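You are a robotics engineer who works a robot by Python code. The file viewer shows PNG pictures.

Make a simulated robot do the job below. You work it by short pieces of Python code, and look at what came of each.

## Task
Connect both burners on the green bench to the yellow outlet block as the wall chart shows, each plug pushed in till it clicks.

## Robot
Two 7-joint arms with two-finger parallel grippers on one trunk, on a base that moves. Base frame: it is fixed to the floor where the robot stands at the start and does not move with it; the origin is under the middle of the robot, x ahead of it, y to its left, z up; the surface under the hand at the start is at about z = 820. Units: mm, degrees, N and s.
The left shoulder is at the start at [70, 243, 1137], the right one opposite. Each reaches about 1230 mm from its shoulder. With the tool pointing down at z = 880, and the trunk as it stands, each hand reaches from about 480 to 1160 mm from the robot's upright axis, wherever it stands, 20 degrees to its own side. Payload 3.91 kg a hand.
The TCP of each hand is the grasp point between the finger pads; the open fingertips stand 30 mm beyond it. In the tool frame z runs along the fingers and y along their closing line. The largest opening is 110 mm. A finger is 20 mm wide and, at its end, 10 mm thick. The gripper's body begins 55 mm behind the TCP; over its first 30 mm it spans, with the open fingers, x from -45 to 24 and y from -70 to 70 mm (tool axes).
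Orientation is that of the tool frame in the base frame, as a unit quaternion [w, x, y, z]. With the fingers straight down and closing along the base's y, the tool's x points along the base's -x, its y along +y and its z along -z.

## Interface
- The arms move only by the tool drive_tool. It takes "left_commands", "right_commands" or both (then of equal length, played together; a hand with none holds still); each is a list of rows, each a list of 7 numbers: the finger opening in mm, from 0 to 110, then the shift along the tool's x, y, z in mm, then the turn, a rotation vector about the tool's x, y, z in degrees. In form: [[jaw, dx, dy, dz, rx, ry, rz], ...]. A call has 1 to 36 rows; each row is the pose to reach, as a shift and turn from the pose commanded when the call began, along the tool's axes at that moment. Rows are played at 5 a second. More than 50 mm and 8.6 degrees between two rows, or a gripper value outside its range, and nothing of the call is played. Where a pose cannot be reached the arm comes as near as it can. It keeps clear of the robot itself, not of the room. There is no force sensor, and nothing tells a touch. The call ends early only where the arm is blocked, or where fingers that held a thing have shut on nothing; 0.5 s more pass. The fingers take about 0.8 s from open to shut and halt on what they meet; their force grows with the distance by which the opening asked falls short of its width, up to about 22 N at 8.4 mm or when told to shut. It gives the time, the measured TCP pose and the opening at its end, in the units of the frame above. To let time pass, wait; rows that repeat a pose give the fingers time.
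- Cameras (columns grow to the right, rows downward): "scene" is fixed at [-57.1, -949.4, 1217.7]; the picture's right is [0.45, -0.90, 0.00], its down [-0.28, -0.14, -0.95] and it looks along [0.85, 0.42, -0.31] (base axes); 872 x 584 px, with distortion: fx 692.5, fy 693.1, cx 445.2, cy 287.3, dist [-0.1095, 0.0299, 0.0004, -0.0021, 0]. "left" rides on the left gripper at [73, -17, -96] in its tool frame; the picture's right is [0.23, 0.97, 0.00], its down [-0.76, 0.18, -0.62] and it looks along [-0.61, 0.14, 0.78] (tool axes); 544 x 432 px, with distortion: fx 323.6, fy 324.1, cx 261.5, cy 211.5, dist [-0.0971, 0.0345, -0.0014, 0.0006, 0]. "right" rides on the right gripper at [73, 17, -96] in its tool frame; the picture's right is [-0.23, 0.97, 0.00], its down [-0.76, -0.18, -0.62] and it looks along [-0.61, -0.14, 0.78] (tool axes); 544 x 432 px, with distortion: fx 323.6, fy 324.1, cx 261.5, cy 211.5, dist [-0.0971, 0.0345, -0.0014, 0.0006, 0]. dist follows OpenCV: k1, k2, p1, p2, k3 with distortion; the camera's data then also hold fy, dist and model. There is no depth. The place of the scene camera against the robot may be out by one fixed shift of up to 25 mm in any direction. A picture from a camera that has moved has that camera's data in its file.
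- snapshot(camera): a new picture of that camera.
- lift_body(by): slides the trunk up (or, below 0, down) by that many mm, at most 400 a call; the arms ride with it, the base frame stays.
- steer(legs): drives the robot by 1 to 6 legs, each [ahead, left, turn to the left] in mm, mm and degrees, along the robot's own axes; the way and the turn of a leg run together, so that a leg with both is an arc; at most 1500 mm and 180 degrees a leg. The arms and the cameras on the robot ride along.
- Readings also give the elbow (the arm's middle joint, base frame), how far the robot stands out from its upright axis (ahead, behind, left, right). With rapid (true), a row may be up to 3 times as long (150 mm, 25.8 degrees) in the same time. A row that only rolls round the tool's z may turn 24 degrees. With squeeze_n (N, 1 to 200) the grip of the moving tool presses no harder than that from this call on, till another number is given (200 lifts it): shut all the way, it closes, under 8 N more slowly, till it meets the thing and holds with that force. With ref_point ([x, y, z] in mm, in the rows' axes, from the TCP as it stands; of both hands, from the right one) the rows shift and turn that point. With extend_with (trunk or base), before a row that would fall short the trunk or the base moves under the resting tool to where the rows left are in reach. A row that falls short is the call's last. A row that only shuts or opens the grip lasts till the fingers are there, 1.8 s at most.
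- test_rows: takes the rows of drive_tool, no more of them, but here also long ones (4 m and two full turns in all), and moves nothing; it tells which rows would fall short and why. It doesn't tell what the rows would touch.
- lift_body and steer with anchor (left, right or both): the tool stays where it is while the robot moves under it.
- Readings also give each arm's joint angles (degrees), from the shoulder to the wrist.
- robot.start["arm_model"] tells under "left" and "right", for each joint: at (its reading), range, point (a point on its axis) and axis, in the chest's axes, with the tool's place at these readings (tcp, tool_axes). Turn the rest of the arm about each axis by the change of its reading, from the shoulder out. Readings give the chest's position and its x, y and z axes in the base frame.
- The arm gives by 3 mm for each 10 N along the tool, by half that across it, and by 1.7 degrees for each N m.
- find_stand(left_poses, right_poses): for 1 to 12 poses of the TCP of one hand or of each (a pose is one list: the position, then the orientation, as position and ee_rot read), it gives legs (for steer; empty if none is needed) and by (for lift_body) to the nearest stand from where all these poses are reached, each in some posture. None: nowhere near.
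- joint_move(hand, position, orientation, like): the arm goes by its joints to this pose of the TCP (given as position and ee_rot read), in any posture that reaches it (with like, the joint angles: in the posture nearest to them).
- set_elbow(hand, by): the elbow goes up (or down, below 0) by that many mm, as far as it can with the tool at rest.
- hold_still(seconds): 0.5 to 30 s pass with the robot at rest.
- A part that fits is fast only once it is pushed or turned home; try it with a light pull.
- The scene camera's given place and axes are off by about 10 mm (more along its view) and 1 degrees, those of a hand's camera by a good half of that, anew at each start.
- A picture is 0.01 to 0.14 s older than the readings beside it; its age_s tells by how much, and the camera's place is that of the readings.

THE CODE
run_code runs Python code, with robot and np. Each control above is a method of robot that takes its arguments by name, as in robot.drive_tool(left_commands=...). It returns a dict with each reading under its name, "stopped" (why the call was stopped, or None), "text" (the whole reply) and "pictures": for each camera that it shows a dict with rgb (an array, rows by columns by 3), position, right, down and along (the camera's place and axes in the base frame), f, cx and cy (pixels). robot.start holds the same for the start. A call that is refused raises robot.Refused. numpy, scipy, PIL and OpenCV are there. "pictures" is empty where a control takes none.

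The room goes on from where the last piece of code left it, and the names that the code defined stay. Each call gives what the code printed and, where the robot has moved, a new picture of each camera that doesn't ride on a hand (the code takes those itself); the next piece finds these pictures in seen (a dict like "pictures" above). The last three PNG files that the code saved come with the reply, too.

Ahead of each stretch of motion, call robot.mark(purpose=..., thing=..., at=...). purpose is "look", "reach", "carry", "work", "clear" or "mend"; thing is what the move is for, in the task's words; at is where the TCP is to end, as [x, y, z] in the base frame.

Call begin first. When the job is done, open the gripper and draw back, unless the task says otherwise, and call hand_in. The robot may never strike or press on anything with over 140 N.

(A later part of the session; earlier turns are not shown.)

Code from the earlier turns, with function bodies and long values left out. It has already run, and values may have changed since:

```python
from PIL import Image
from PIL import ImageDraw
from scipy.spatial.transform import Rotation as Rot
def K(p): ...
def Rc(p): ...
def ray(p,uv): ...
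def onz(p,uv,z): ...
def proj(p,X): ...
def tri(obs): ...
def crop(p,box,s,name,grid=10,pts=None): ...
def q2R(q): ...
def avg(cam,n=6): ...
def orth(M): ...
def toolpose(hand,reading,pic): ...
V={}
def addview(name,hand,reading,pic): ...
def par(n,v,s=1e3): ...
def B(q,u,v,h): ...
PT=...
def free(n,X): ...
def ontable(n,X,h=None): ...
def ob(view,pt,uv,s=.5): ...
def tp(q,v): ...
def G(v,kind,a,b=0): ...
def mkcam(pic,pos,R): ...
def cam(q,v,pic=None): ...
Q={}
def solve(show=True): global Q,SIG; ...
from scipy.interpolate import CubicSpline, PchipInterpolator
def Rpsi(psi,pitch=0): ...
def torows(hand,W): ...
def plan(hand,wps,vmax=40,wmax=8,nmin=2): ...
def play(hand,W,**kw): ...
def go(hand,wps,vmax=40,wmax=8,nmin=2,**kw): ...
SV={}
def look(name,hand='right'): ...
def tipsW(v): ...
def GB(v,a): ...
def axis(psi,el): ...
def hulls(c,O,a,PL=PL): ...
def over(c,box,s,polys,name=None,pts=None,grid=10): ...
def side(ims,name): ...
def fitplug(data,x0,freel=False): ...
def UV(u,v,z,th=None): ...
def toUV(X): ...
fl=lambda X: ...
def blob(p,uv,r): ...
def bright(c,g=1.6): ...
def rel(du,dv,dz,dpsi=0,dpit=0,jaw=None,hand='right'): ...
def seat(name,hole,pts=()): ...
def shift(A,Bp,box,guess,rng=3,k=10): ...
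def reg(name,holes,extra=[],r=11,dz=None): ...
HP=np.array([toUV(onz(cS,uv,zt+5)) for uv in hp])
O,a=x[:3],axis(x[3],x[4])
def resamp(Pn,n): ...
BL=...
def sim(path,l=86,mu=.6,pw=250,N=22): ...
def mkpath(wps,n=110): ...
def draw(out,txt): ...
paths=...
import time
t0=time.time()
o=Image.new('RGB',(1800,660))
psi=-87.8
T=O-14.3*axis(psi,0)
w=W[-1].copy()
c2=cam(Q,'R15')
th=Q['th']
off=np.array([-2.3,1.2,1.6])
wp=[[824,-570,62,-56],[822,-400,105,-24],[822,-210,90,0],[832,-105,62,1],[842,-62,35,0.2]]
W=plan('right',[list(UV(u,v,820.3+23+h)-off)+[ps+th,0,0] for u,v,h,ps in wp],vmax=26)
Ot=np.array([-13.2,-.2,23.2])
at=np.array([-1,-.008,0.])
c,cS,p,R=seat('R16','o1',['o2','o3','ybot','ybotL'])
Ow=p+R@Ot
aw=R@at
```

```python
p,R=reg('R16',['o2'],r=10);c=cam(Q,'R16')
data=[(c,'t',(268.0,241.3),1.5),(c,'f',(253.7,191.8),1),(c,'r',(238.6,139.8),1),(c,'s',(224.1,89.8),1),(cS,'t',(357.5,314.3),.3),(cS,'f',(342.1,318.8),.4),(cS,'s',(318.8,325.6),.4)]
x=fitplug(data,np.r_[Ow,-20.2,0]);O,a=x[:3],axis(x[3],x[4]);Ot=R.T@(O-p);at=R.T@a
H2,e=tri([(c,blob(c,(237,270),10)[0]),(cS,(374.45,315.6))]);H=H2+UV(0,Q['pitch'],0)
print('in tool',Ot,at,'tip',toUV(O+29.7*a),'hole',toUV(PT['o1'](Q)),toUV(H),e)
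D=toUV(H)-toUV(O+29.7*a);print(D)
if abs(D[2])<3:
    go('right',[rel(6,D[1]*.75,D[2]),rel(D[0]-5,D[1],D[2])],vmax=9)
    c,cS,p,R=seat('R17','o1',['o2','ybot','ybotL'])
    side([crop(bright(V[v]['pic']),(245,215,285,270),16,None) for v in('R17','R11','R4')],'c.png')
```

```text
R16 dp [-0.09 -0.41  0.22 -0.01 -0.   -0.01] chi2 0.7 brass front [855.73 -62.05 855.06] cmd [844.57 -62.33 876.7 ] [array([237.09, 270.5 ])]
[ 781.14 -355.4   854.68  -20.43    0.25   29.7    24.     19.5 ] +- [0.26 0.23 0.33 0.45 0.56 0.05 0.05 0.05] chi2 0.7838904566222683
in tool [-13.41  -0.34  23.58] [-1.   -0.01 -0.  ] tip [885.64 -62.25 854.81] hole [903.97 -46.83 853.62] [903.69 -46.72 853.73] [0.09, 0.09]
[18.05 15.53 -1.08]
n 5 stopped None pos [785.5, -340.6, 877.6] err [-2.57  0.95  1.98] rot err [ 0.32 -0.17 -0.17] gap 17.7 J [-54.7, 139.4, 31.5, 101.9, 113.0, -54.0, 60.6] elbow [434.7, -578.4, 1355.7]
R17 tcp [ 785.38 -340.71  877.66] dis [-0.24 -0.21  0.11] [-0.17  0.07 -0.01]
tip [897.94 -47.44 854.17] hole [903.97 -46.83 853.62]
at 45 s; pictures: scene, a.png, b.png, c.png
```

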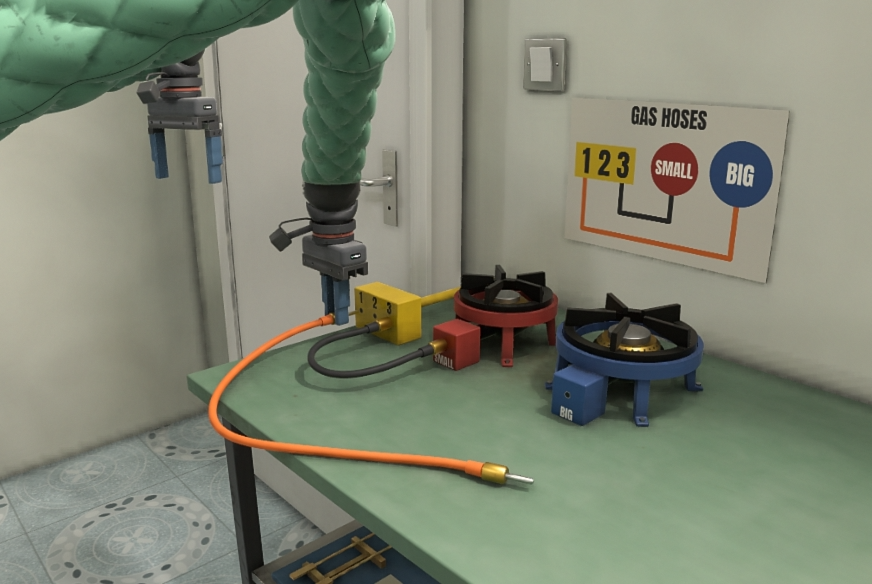

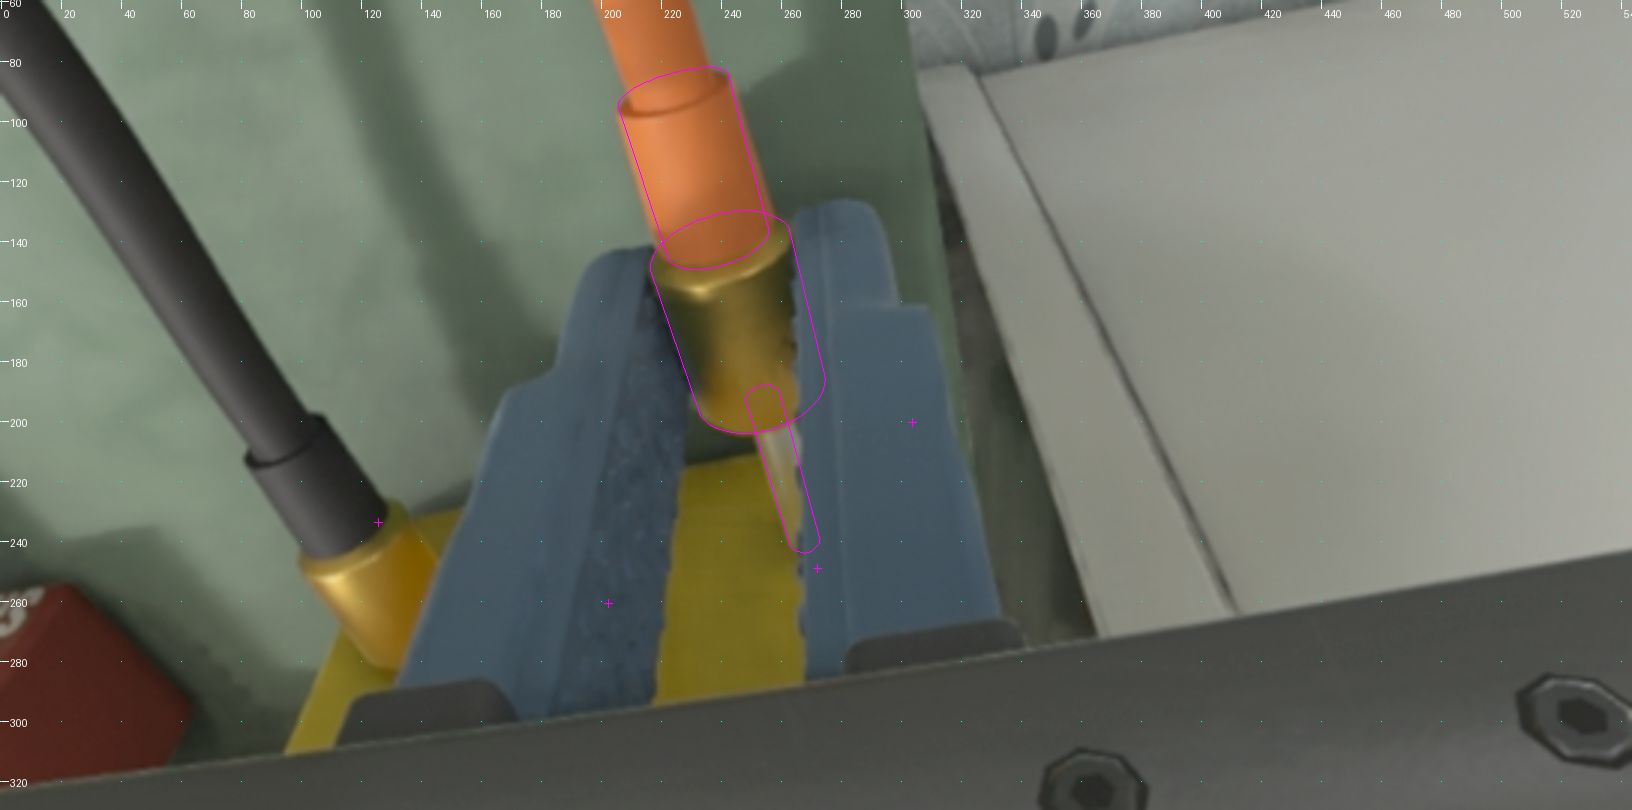

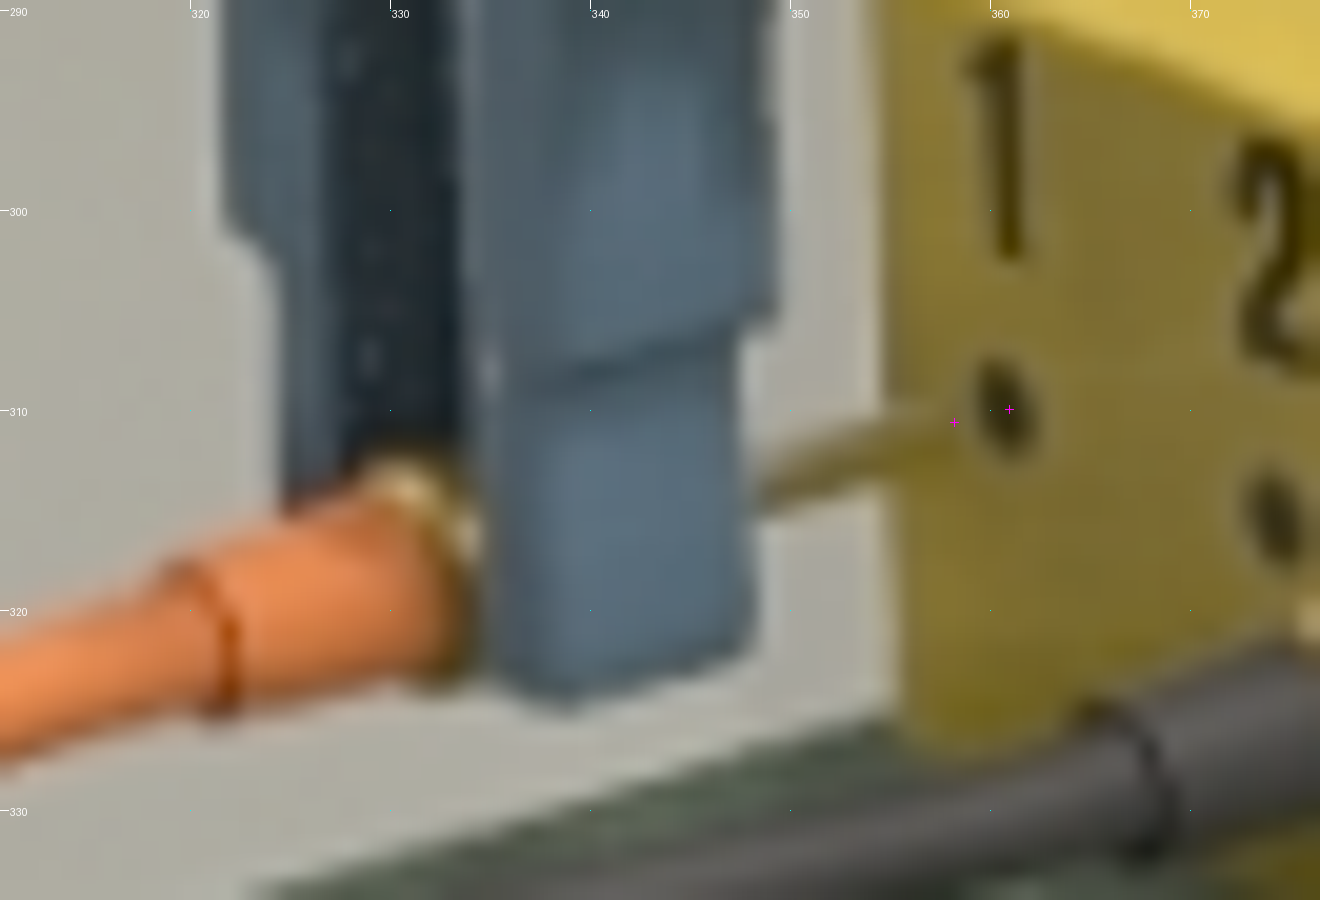

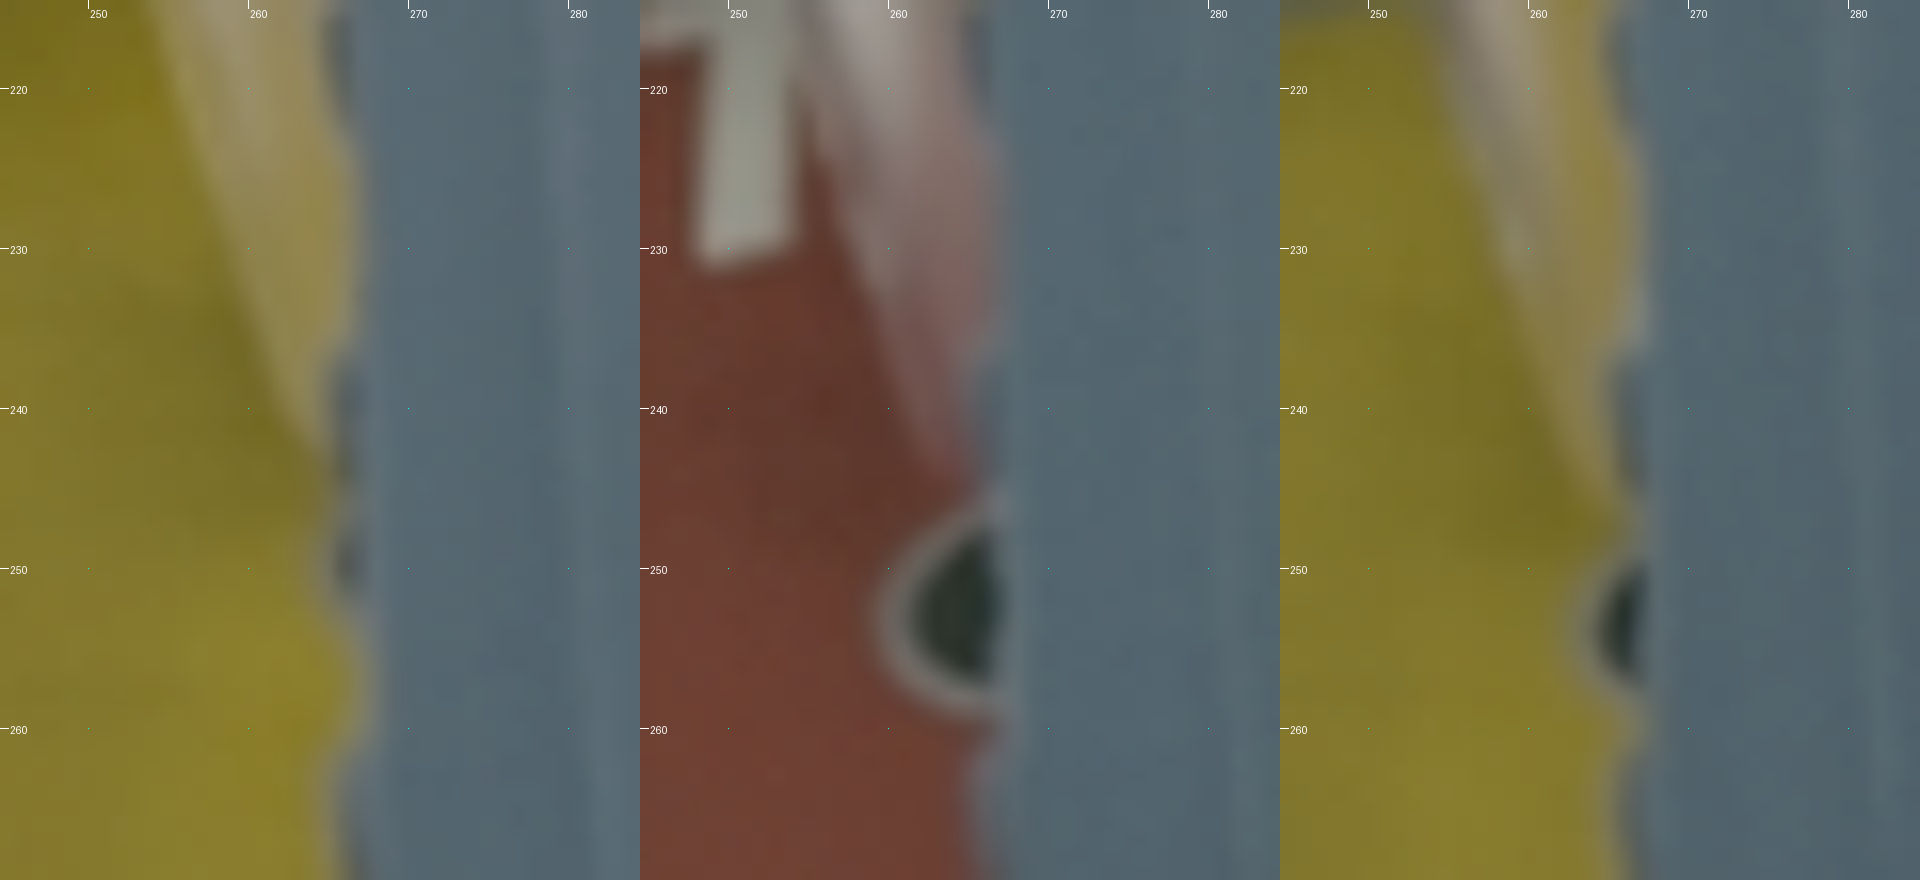

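```python
s2=shift(SV['R16'],SV['R17'],(316,308,346,328),[1,-4]);print(s2)
H,e=tri([(c,(272.1,249.1)),(cS,(360.76,310))]);Tp,e2=tri([(c,(268,241.3)),(cS,np.array([357.5,314.3])+s2[0])])
D=toUV(H-Tp);print(toUV(H),e,toUV(Tp),e2,D)
if np.abs(D[1:]).max()<1.6 and 3<D[0]<7:
    robot.mark(purpose='work',thing='push plug of the orange hose into outlet 1',at=fl(p+UV(34.5,D[1],0)))
    play('right',np.array([rel(d,D[1],D[2]) for d in(1.5,3.5,6,9,12.5,16.5,20.5,24.5,28.5,32,35,37,38.2,38.2)]))
    c,cS,p,R=seat('R18','o1',['o2','ybotL'])
    print(shift(V['R17']['pic'],V['R18']['pic'],(222,130,258,170),[0,0],12,5),toUV(p+R@Ot))
```

```text
(array([ 1.5, -3.9]), 0.989)
[903.65 -46.79 853.77] [0.15, 0.15] [898.8  -47.78 853.95] [0.55, 0.55] [ 4.84  1.   -0.17]
n 14 stopped None pos [820.5, -352.5, 877.3] err [-3.74  1.38  1.85] rot err [ 0.19  0.43 -0.4 ] gap 17.7 J [-57.4, 140.4, 33.2, 96.0, 115.6, -56.1, 56.3] elbow [450.9, -571.3, 1343.1]
R18 tcp [ 819.49 -353.23  877.88] dis [-2.02 -1.47  1.15] [-0.07  0.17  0.1 ]
tip [934.03 -47.6  853.95] hole [903.97 -46.83 853.62]
(array([-0.6, -0.8]), 0.96) [904.33 -47.24 854.17]
at 48 s; pictures: scene, a.png, b.png
```

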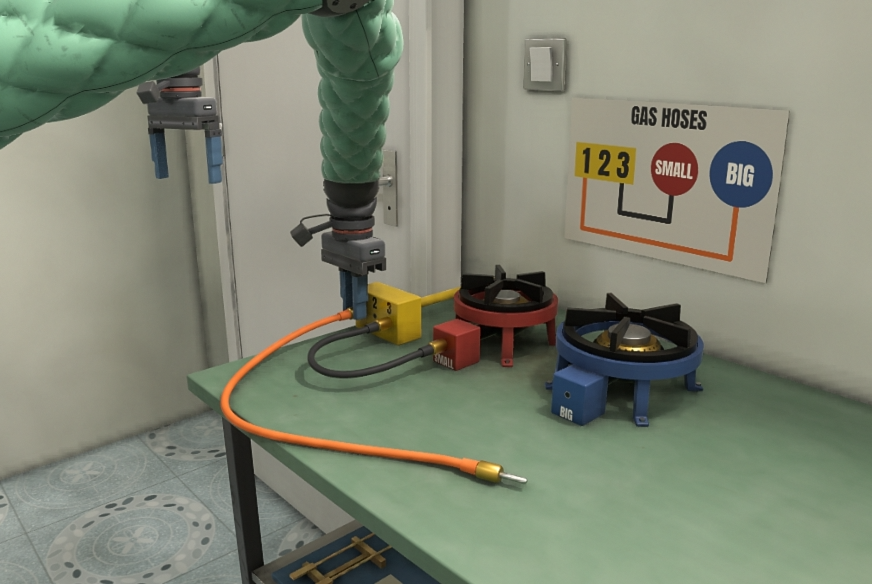

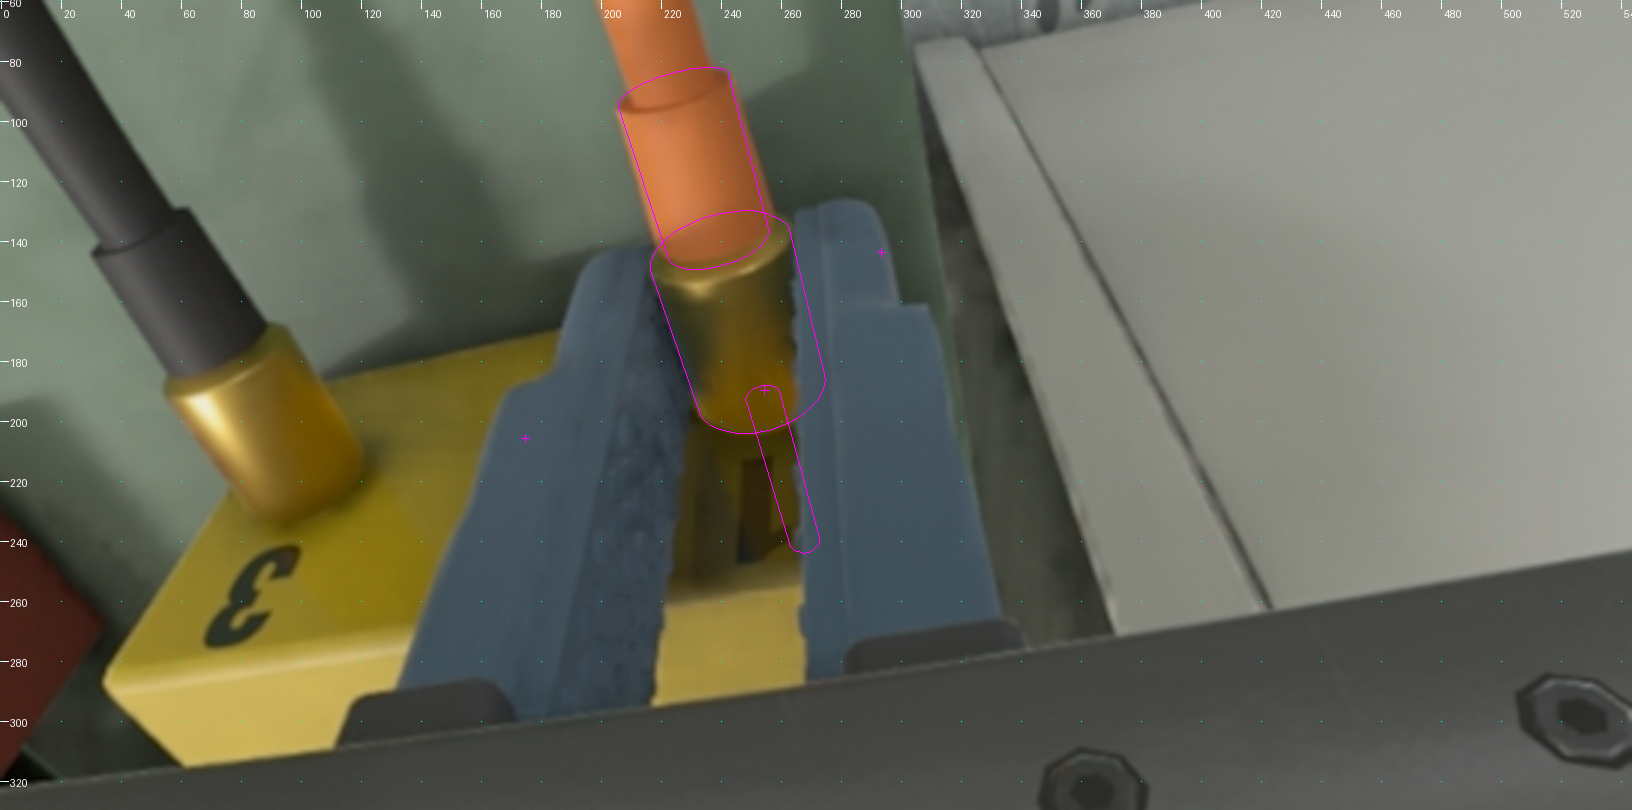

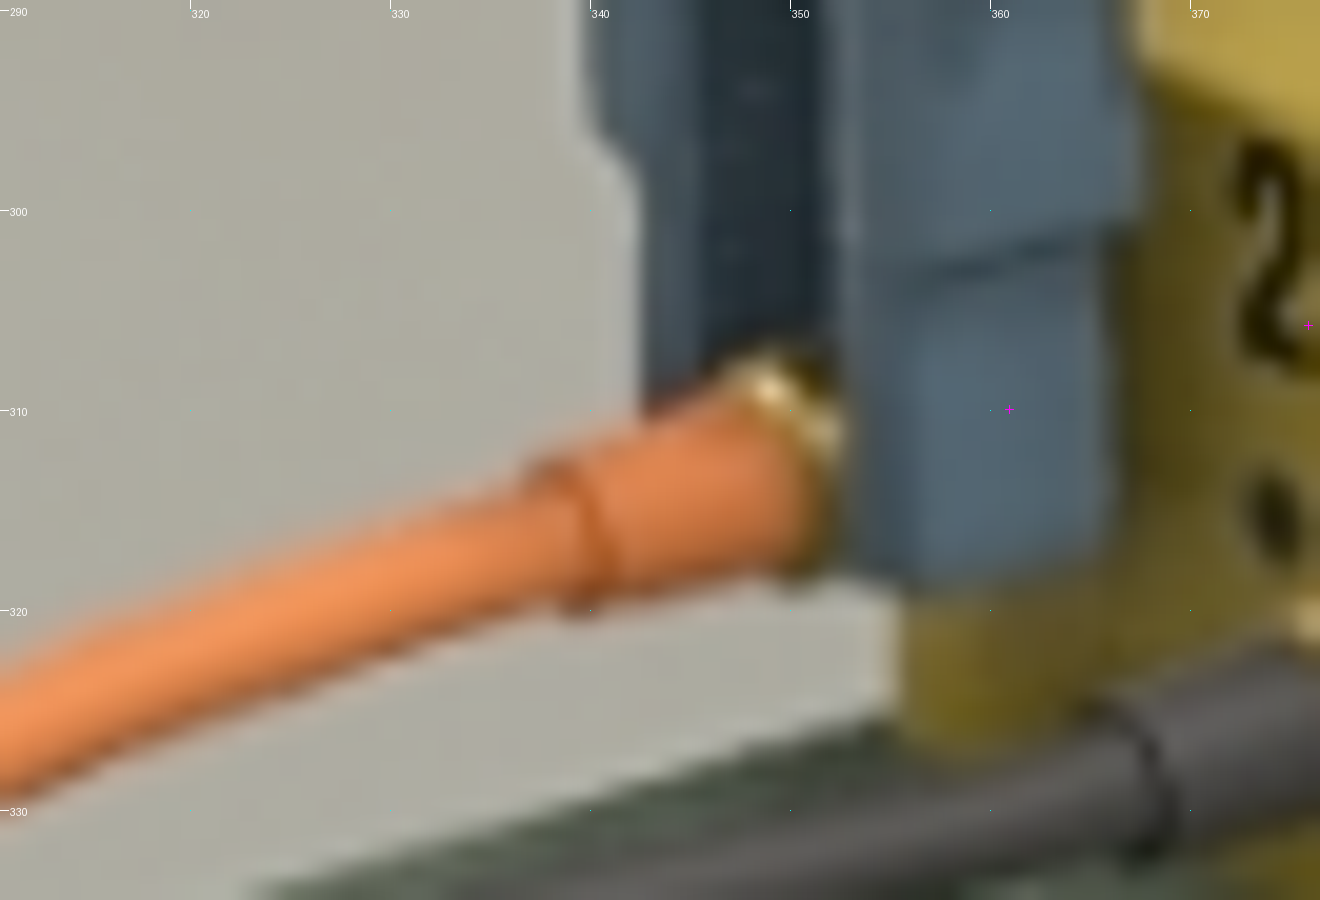

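```python
robot.mark(purpose='work',thing='light pull on the plug in outlet 1',at=fl(p+UV(-1,0,0)))
play('right',np.array([rel(d,0,0) for d in(-2.5,-5,-6.2,-6.2)]))
look('R19');p,R=tp(Q,'R19');print(toUV(p+R@Ot))
print(shift(V['R18']['pic'],V['R19']['pic'],(222,130,258,170),[0,0],12,5),shift(V['R18']['pic'],V['R19']['pic'],(60,200,120,280),[0,0],12,5),shift(SV['R18'],SV['R19'],(332,305,352,322),[0,0]))
cS=cam(Q,'S',SV['R19']);zt=Q['zt']
f_,t_,r_=[onz(cS,uv,zt+9.3) for uv in((500,474.8),(526.5,481.3),(478,469.3))];print(f_,t_,r_)
d=(t_-r_)/np.linalg.norm(t_-r_);psi=np.degrees(np.arctan2(d[1],d[0]));g=f_-14*d;print(psi,g,toUV(g))
over(cS,(445,445,540,500),14,hulls(cS,f_,d),'a.png')
```

```text
n 4 stopped None pos [820.3, -352.4, 877.0] err [ 1.87 -0.68  1.55] rot err [-0.11  0.02 -0.4 ] gap 17.7 J [-56.9, 140.4, 32.9, 96.7, 114.9, -55.5, 57.2] elbow [447.6, -569.6, 1344.9]
R19 tcp [ 819.7  -353.27  877.28] dis [-1.19 -1.75  0.56] [ 0.09 -0.06 -0.1 ]
[904.78 -47.24 853.71]
(array([0., 0.]), 0.997) (array([0.2, 0.8]), 0.998) (array([-0.1,  0.3]), 0.995)
[ 523.34 -725.03  829.57] [ 524.13 -753.95  829.57] [ 522.78 -700.34  829.57]
-88.5573576095886 [ 522.99 -711.04  829.57] [ 737.27 -485.32  829.57]
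at 49 s; pictures: scene, a.png
```

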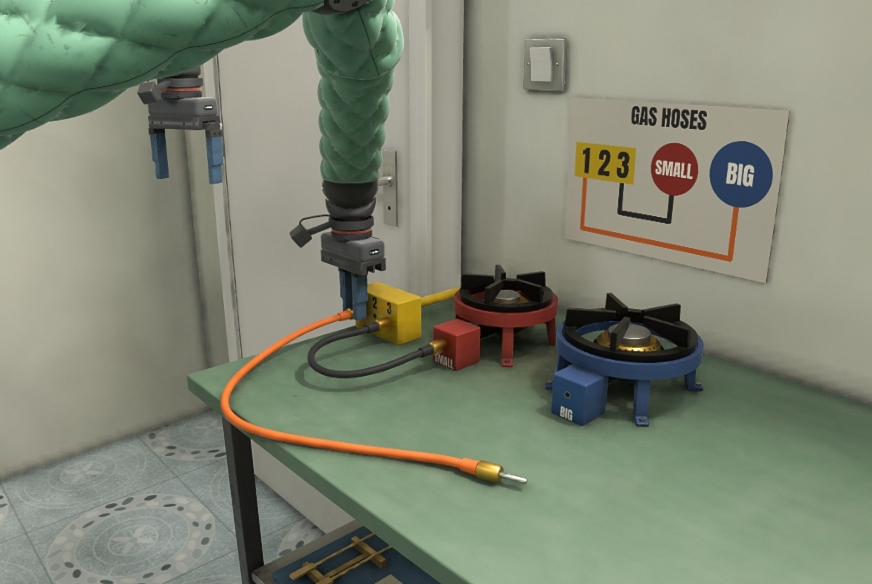

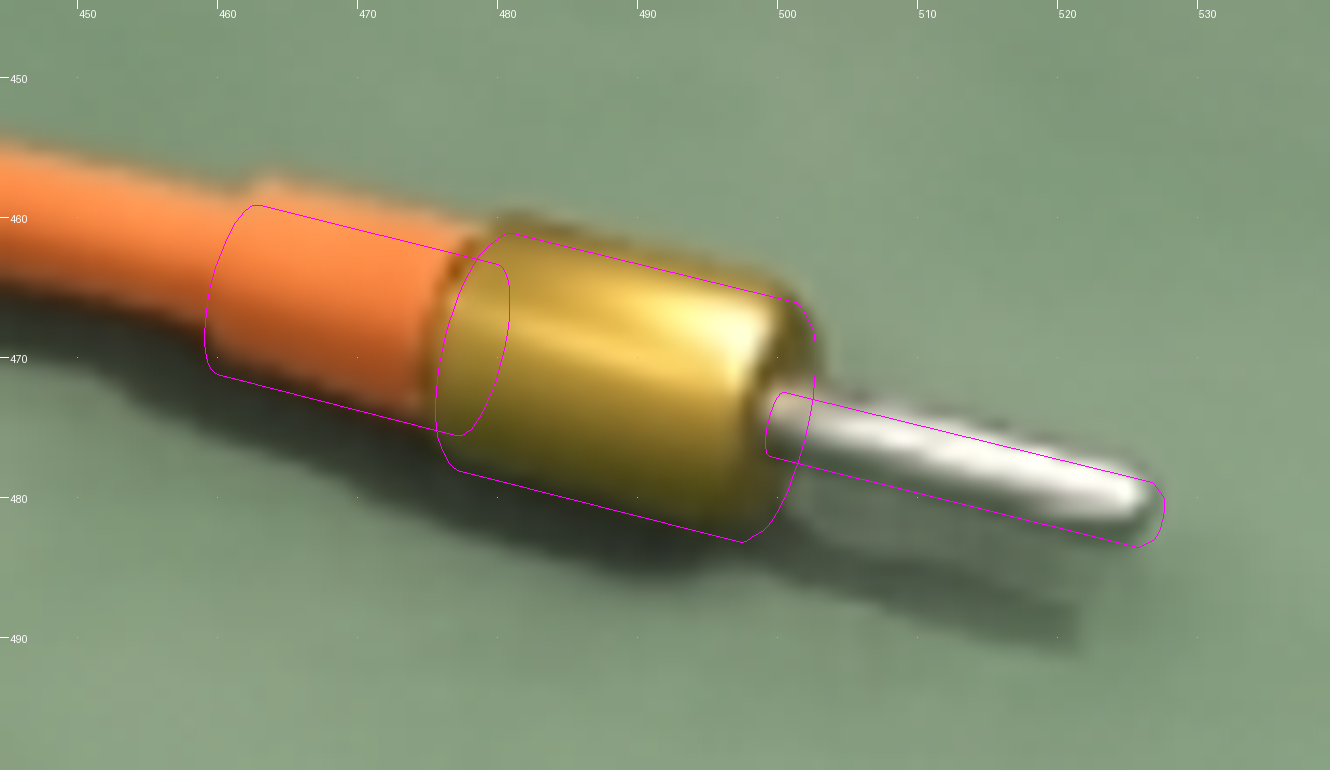

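```python
SU=((499.7,473.8),(526,480.2),(477.7,468.3))
f_,t_,r_=[onz(cS,uv,zt+9.3) for uv in SU]
d=(t_-r_)/np.linalg.norm(t_-r_);psi=np.degrees(np.arctan2(d[1],d[0]))-2;g=f_-14*d
off=np.array([-2.0,1.4,2.0])
robot.mark(purpose='clear',thing='plug in outlet 1',at=fl(p))
play('right',np.array([rel(0,0,0,jaw=36)]))
robot.mark(purpose='reach',thing='other plug of the orange hose',at=fl([g[0],g[1],853]))
W=plan('right',[rel(-12,0,34),rel(-80,-180,52,-30),list(np.array([g[0],g[1],888])-off)+[psi,0,36]],vmax=40)
t=robot.test_rows(right_commands=torows('right',W))['text'];print(t)
if 'every row' in t:
    play('right',W)
    look('R20');c=cam(Q,'R20');cS=cam(Q,'S',SV['R20'])
    side([over(c,(200,40,310,220),6,hulls(c,f_,d)),over(cS,(445,415,540,500),10,hulls(cS,f_,d),pts=proj(cS,tipsW('R20')))],'a.png')
    print(proj(c,[f_+d*s for s in (29.7,0,-24,-43.5)]))
```

```text
n 1 stopped None pos [817.6, -351.0, 878.0] err [-0.83  0.72  2.55] rot err [0.02 0.11 0.19] gap 35.9 J [-57.0, 140.3, 32.9, 96.9, 114.9, -55.5, 56.8] elbow [447.6, -569.6, 1344.9]
every row is in reach
n 15 stopped None pos [524.3, -711.9, 889.0] err [-2.28 -0.44  3.  ] rot err [ 0.24 -0.08 -0.06] gap 35.9 J [2.7, 115.3, -30.7, 111.8, 106.4, -56.2, 99.9] elbow [92.4, -740.4, 1349.6]
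R20 tcp [ 523.48 -711.95  889.22] dis [-1.63 -0.11  0.45] [-0.01 -0.1  -0.09]
[[272.27 193.54]
 [257.87 147.14]
 [243.83 102.03]
 [230.49  59.31]]
at 53 s; pictures: scene, a.png
```

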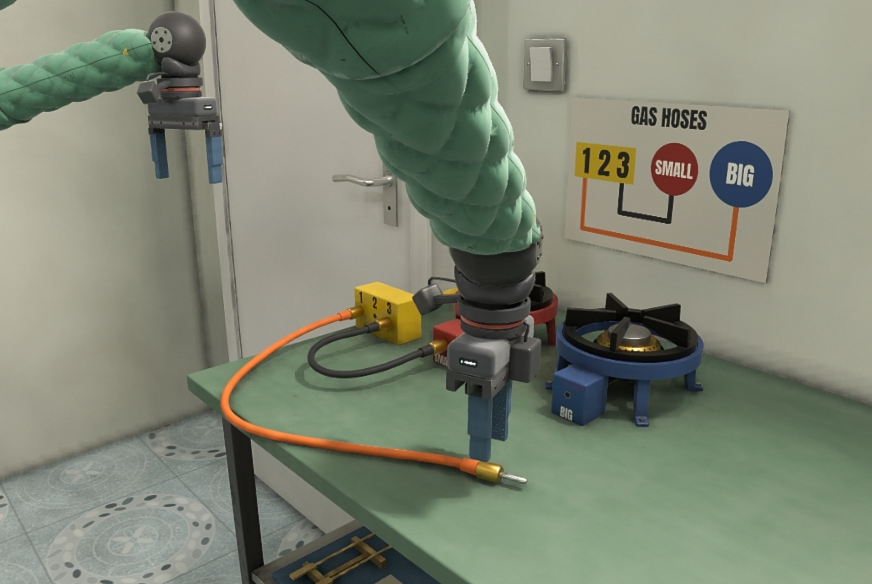

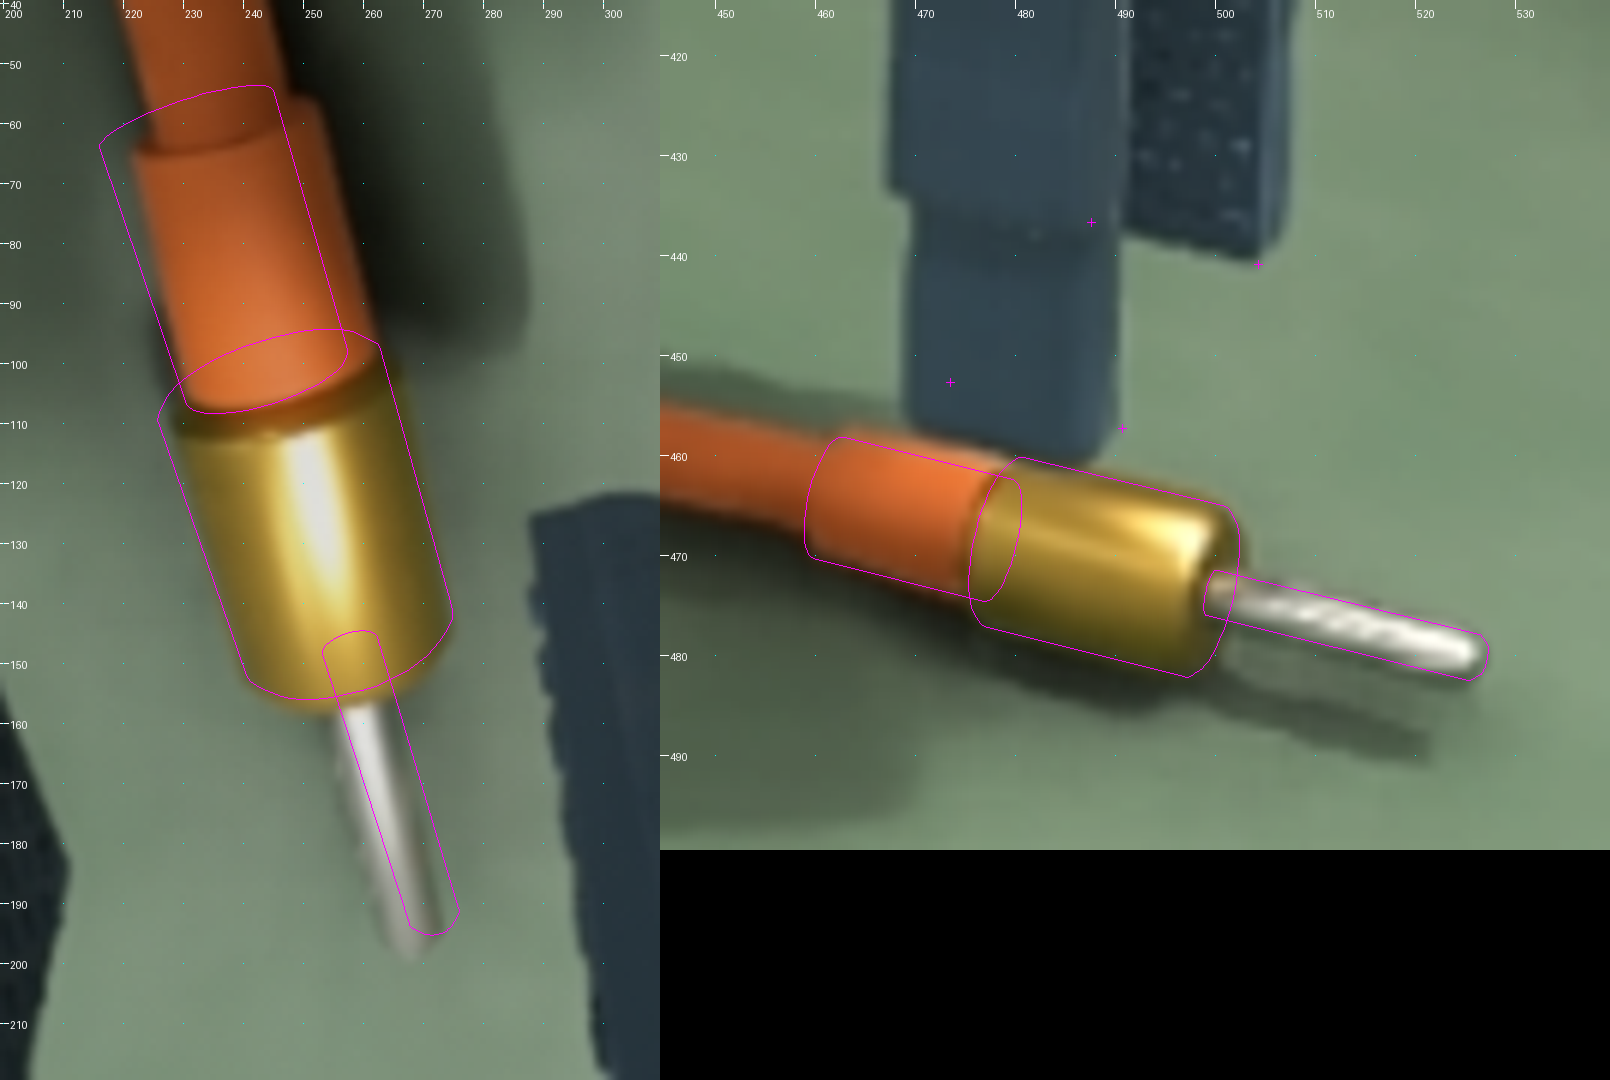

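```python
p,R=tp(Q,'R20')
data=[(c,'t',(268.6,197.5),1),(c,'f',(257.7,149.7),1),(c,'r',(246.7,103.3),1),(c,'s',(236.7,60),1),(cS,'t',SU[1],.4),(cS,'f',SU[0],.4),(cS,'r',(477.6,468),.4)]
x=fitplug(data,np.r_[f_,-90,0]);O,a=x[:3],axis(x[3],x[4])
off=np.array([-2.7,.5,2.1]);psi=x[3]+.3
if abs(x[4])<3:
    T=O-14.5*axis(psi,0);T[2]=852.9;print(T)
    W=plan('right',[list(T-off+[0,0,16])+[psi,0,36],list(T-off)+[psi,0,36]],vmax=14)
    w=W[-1].copy();w[5]=0
    r=play('right',np.vstack([W,W[-1],w]))
    look('R21');p,R=tp(Q,'R21');Ot=R.T@(O-p);at=R.T@a;print(Ot,at,toUV(p))
    if 16<r['right_finger_gap']<19:
        Ot[1]=-.3;at=np.array([-1.,-.01,0]);off=np.array([-2.5,1.,1.7])
        robot.mark(purpose='carry',thing='other plug of the orange hose to the BIG burner',at=fl(UV(854,-461.6,877)))
        go('right',[list(UV(757,-488,874)-off)+[-74,0,0],list(UV(803,-465,882)-off)+[-38,0,0],list(UV(843,-452.5,877)-off)+[-19.9,0,0]],wmax=7)
        c,cS,p,R=seat('R22','big',['bbL','bbR','btL','btR'])
        Ow=p+R@Ot;aw=R@at
        for cc in (c,cS): print(proj(cc,[Ow+aw*s for s in (29.7,0,-24,-43.5)]))
        side([over(bright(c),(195,75,285,285),5,hulls(c,Ow,aw)),over(bright(cS),(505,378,575,428),17,hulls(cS,Ow,aw))],'c.png')
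```

```text
[ 524.28 -724.36  830.57  -92.26    1.7    29.7    24.     19.49] +- [0.24 0.18 0.27 0.46 0.66 0.05 0.05 0.05] chi2 20.507972747806374
[ 524.77 -709.87  852.9 ]
n 7 stopped None pos [524.1, -709.4, 851.7] err [-3.37  0.97  0.9 ] rot err [-0.   -0.16  0.17] gap 17.7 J [-0.1, 112.8, -30.0, 111.4, 103.1, -54.6, 103.1] elbow [100.7, -748.3, 1329.9]
R21 tcp [ 524.05 -709.33  852.06] dis [-0.11  0.13  0.71] [-0.04  0.06 -0.1 ]
[-15.01   0.66  21.49] [-1.   -0.01 -0.03] [ 737.67 -483.35  852.06]
n 13 stopped None pos [632.9, -716.2, 877.8] err [-3.14  1.76  2.5 ] rot err [ 0.15  0.21 -0.25] gap 17.7 J [-22.9, 104.0, 4.6, 99.5, 100.1, -69.3, 31.3] elbow [154.8, -767.7, 1249.6]
R22 tcp [ 633.32 -716.23  877.94] dis [ 0.84 -0.07  0.28] [ 0.01 -0.02 -0.04]
tip [ 887.16 -452.35  856.27] hole [ 903.41 -461.64  853.62]
[[269.18 246.78]
 [254.65 197.44]
 [239.74 146.66]
 [224.89  96.01]]
[[553.18 394.16]
 [537.41 401.81]
 [524.08 408.26]
 [512.85 413.69]]
at 59 s; pictures: scene, a.png, b.png, c.png
```

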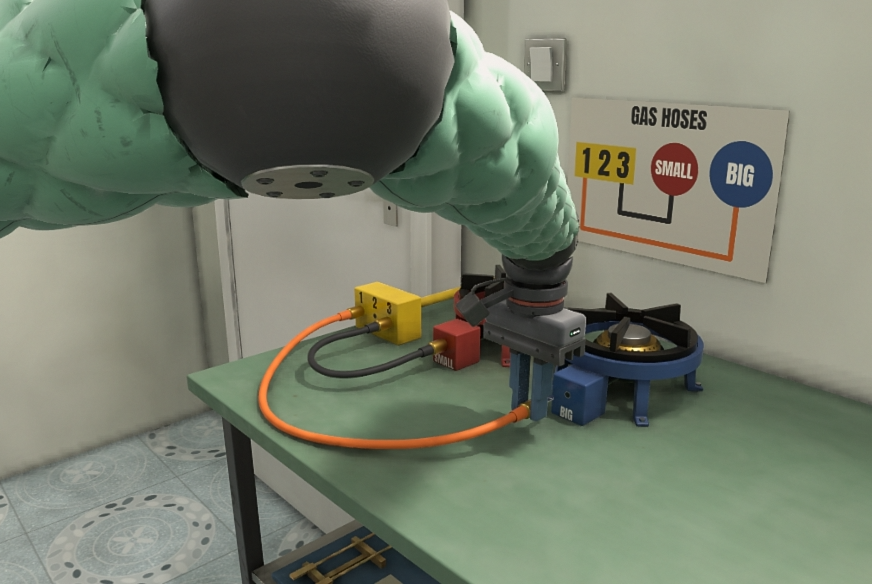

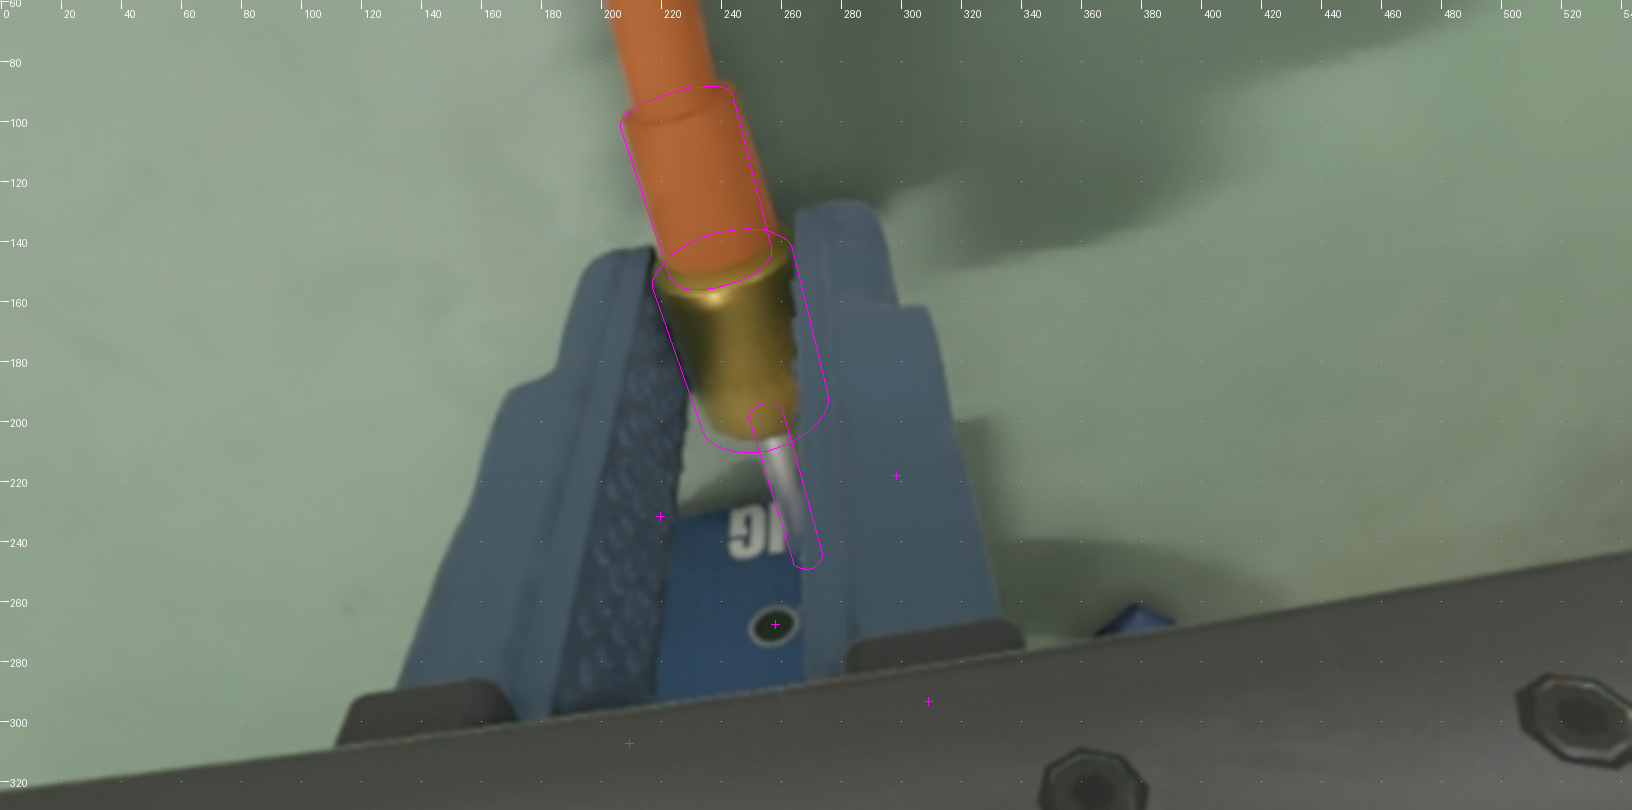

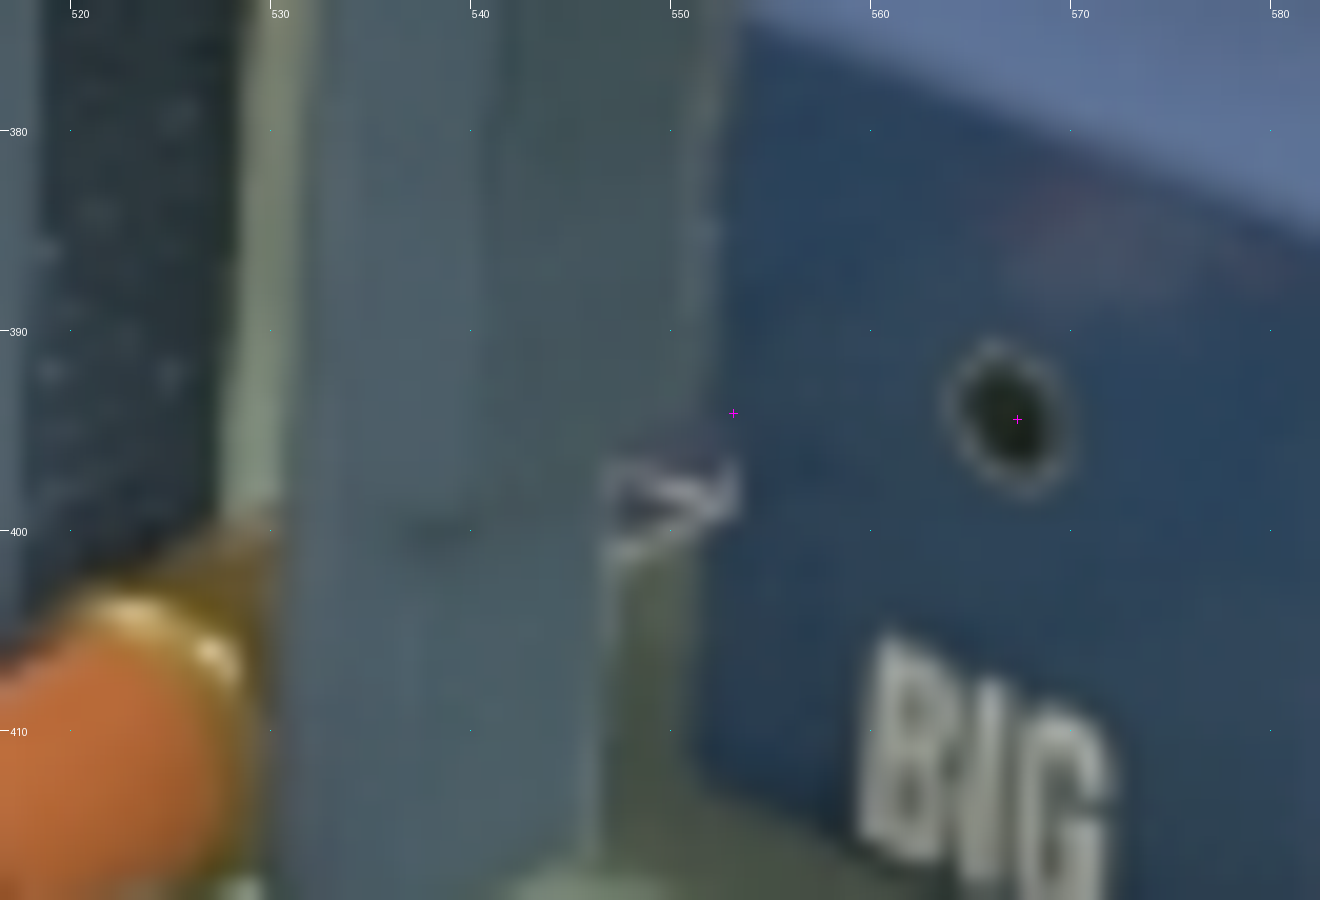

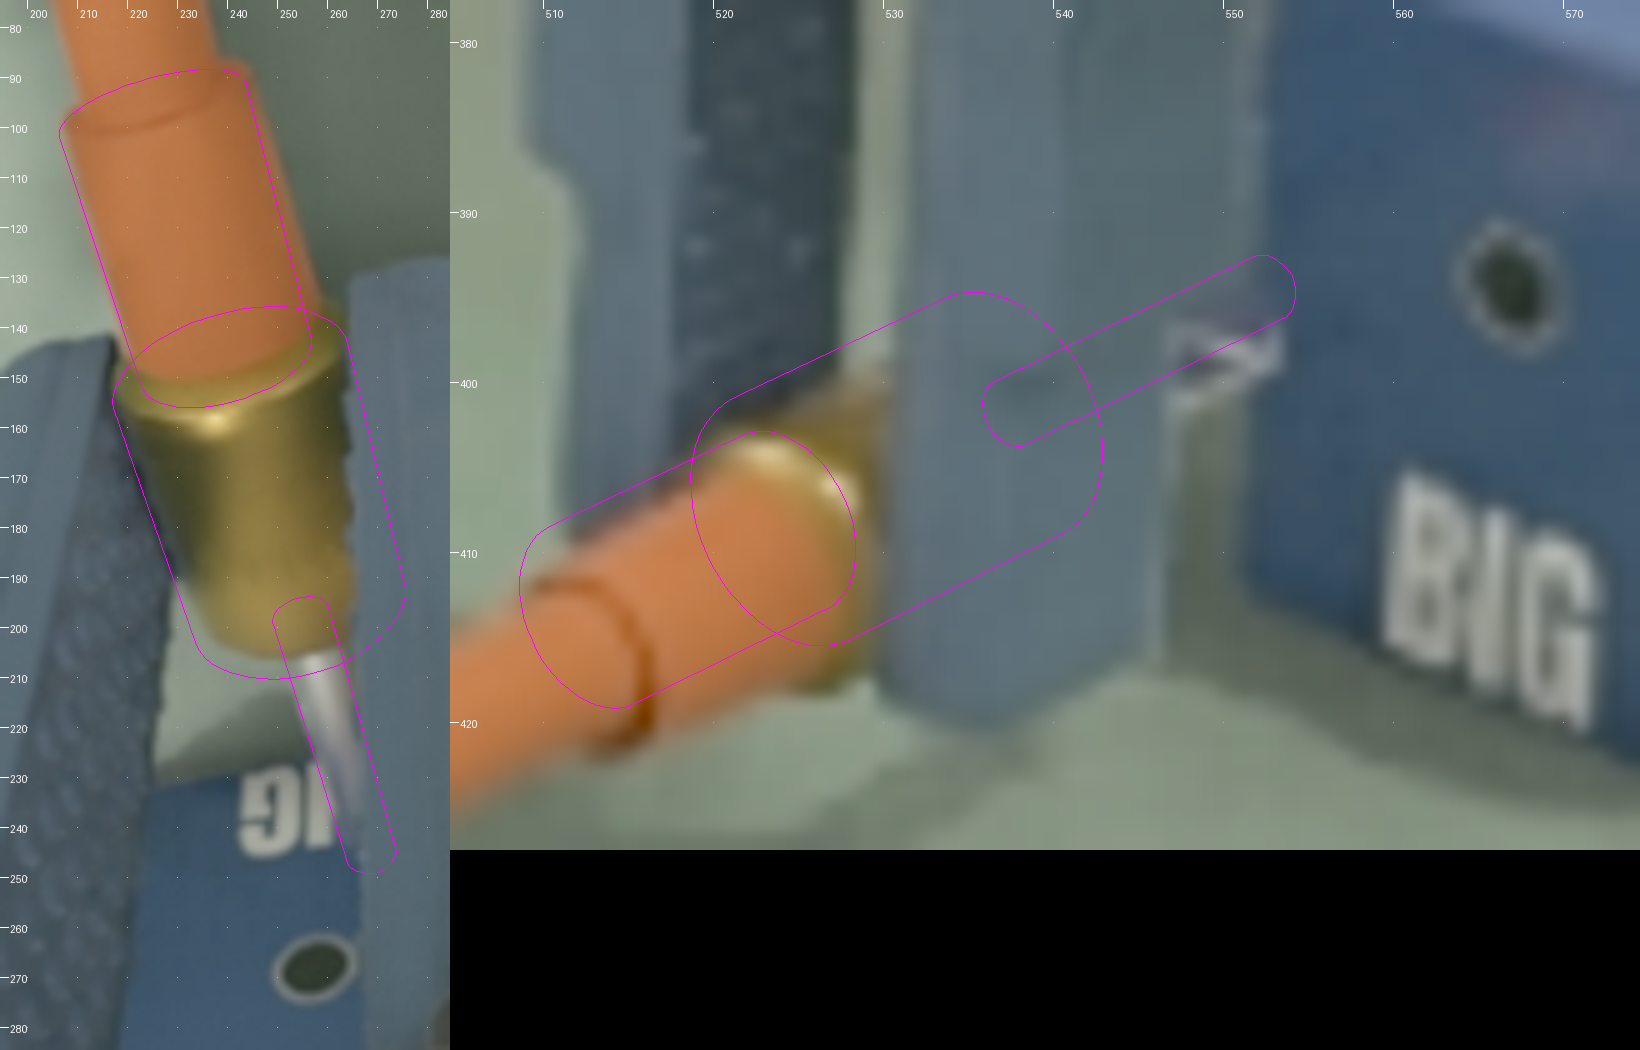

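```python
print(shift(V['R17']['pic'],V['R22']['pic'],(222,130,258,152),[0,0],8,10),shift(V['R17']['pic'],V['R22']['pic'],(204,80,246,110),[0,0],8,10))
data=[(c,'t',(269.3,243.2),1.5),(c,'f',(255.2,194.0),1),(c,'r',(240.5,142.5),1),(c,'s',(226.2,92.8),1),(cS,'t',(552.9,396.6),.4),(cS,'f',(537.4,404.3),.5),(cS,'r',(524.1,410.8),.4),(cS,'s',(513,416.4),.4)]
x=fitplug(data,np.r_[Ow,-20.2,0]);O,a=x[:3],axis(x[3],x[4]);Ot=R.T@(O-p);at=R.T@a
hb=np.array([257.4,268.3]);H,e=tri([(c,hb),(cS,(566.9,394.4))])
print('in tool',Ot,at,'tip',toUV(O+29.7*a),'hole',toUV(PT['big'](Q)),toUV(H),e)
D=toUV(H)-toUV(O+29.7*a);print(D)
side([over(bright(c),(195,75,285,285),5,hulls(c,O,a),pts=[hb]),over(bright(cS),(505,378,575,428),17,hulls(cS,O,a),pts=[(566.9,394.4)])],'c.png')
```

```text
(array([0.2, 2.8]), 0.876) (array([2.4, 3. ]), 0.827)
[ 647.51 -721.64  853.06  -20.65    0.13   29.7    24.     19.5 ] +- [0.27 0.2  0.31 0.4  0.5  0.05 0.05 0.05] chi2 1.8317694380690615
in tool [-15.29  -0.22  24.81] [-1.   -0.01 -0.01] tip [ 887.43 -452.22  853.13] hole [ 903.41 -461.64  853.62] [ 902.56 -461.75  854.29] [0.28, 0.28]
[15.13 -9.53  1.16]
at 59 s; pictures: c.png
```

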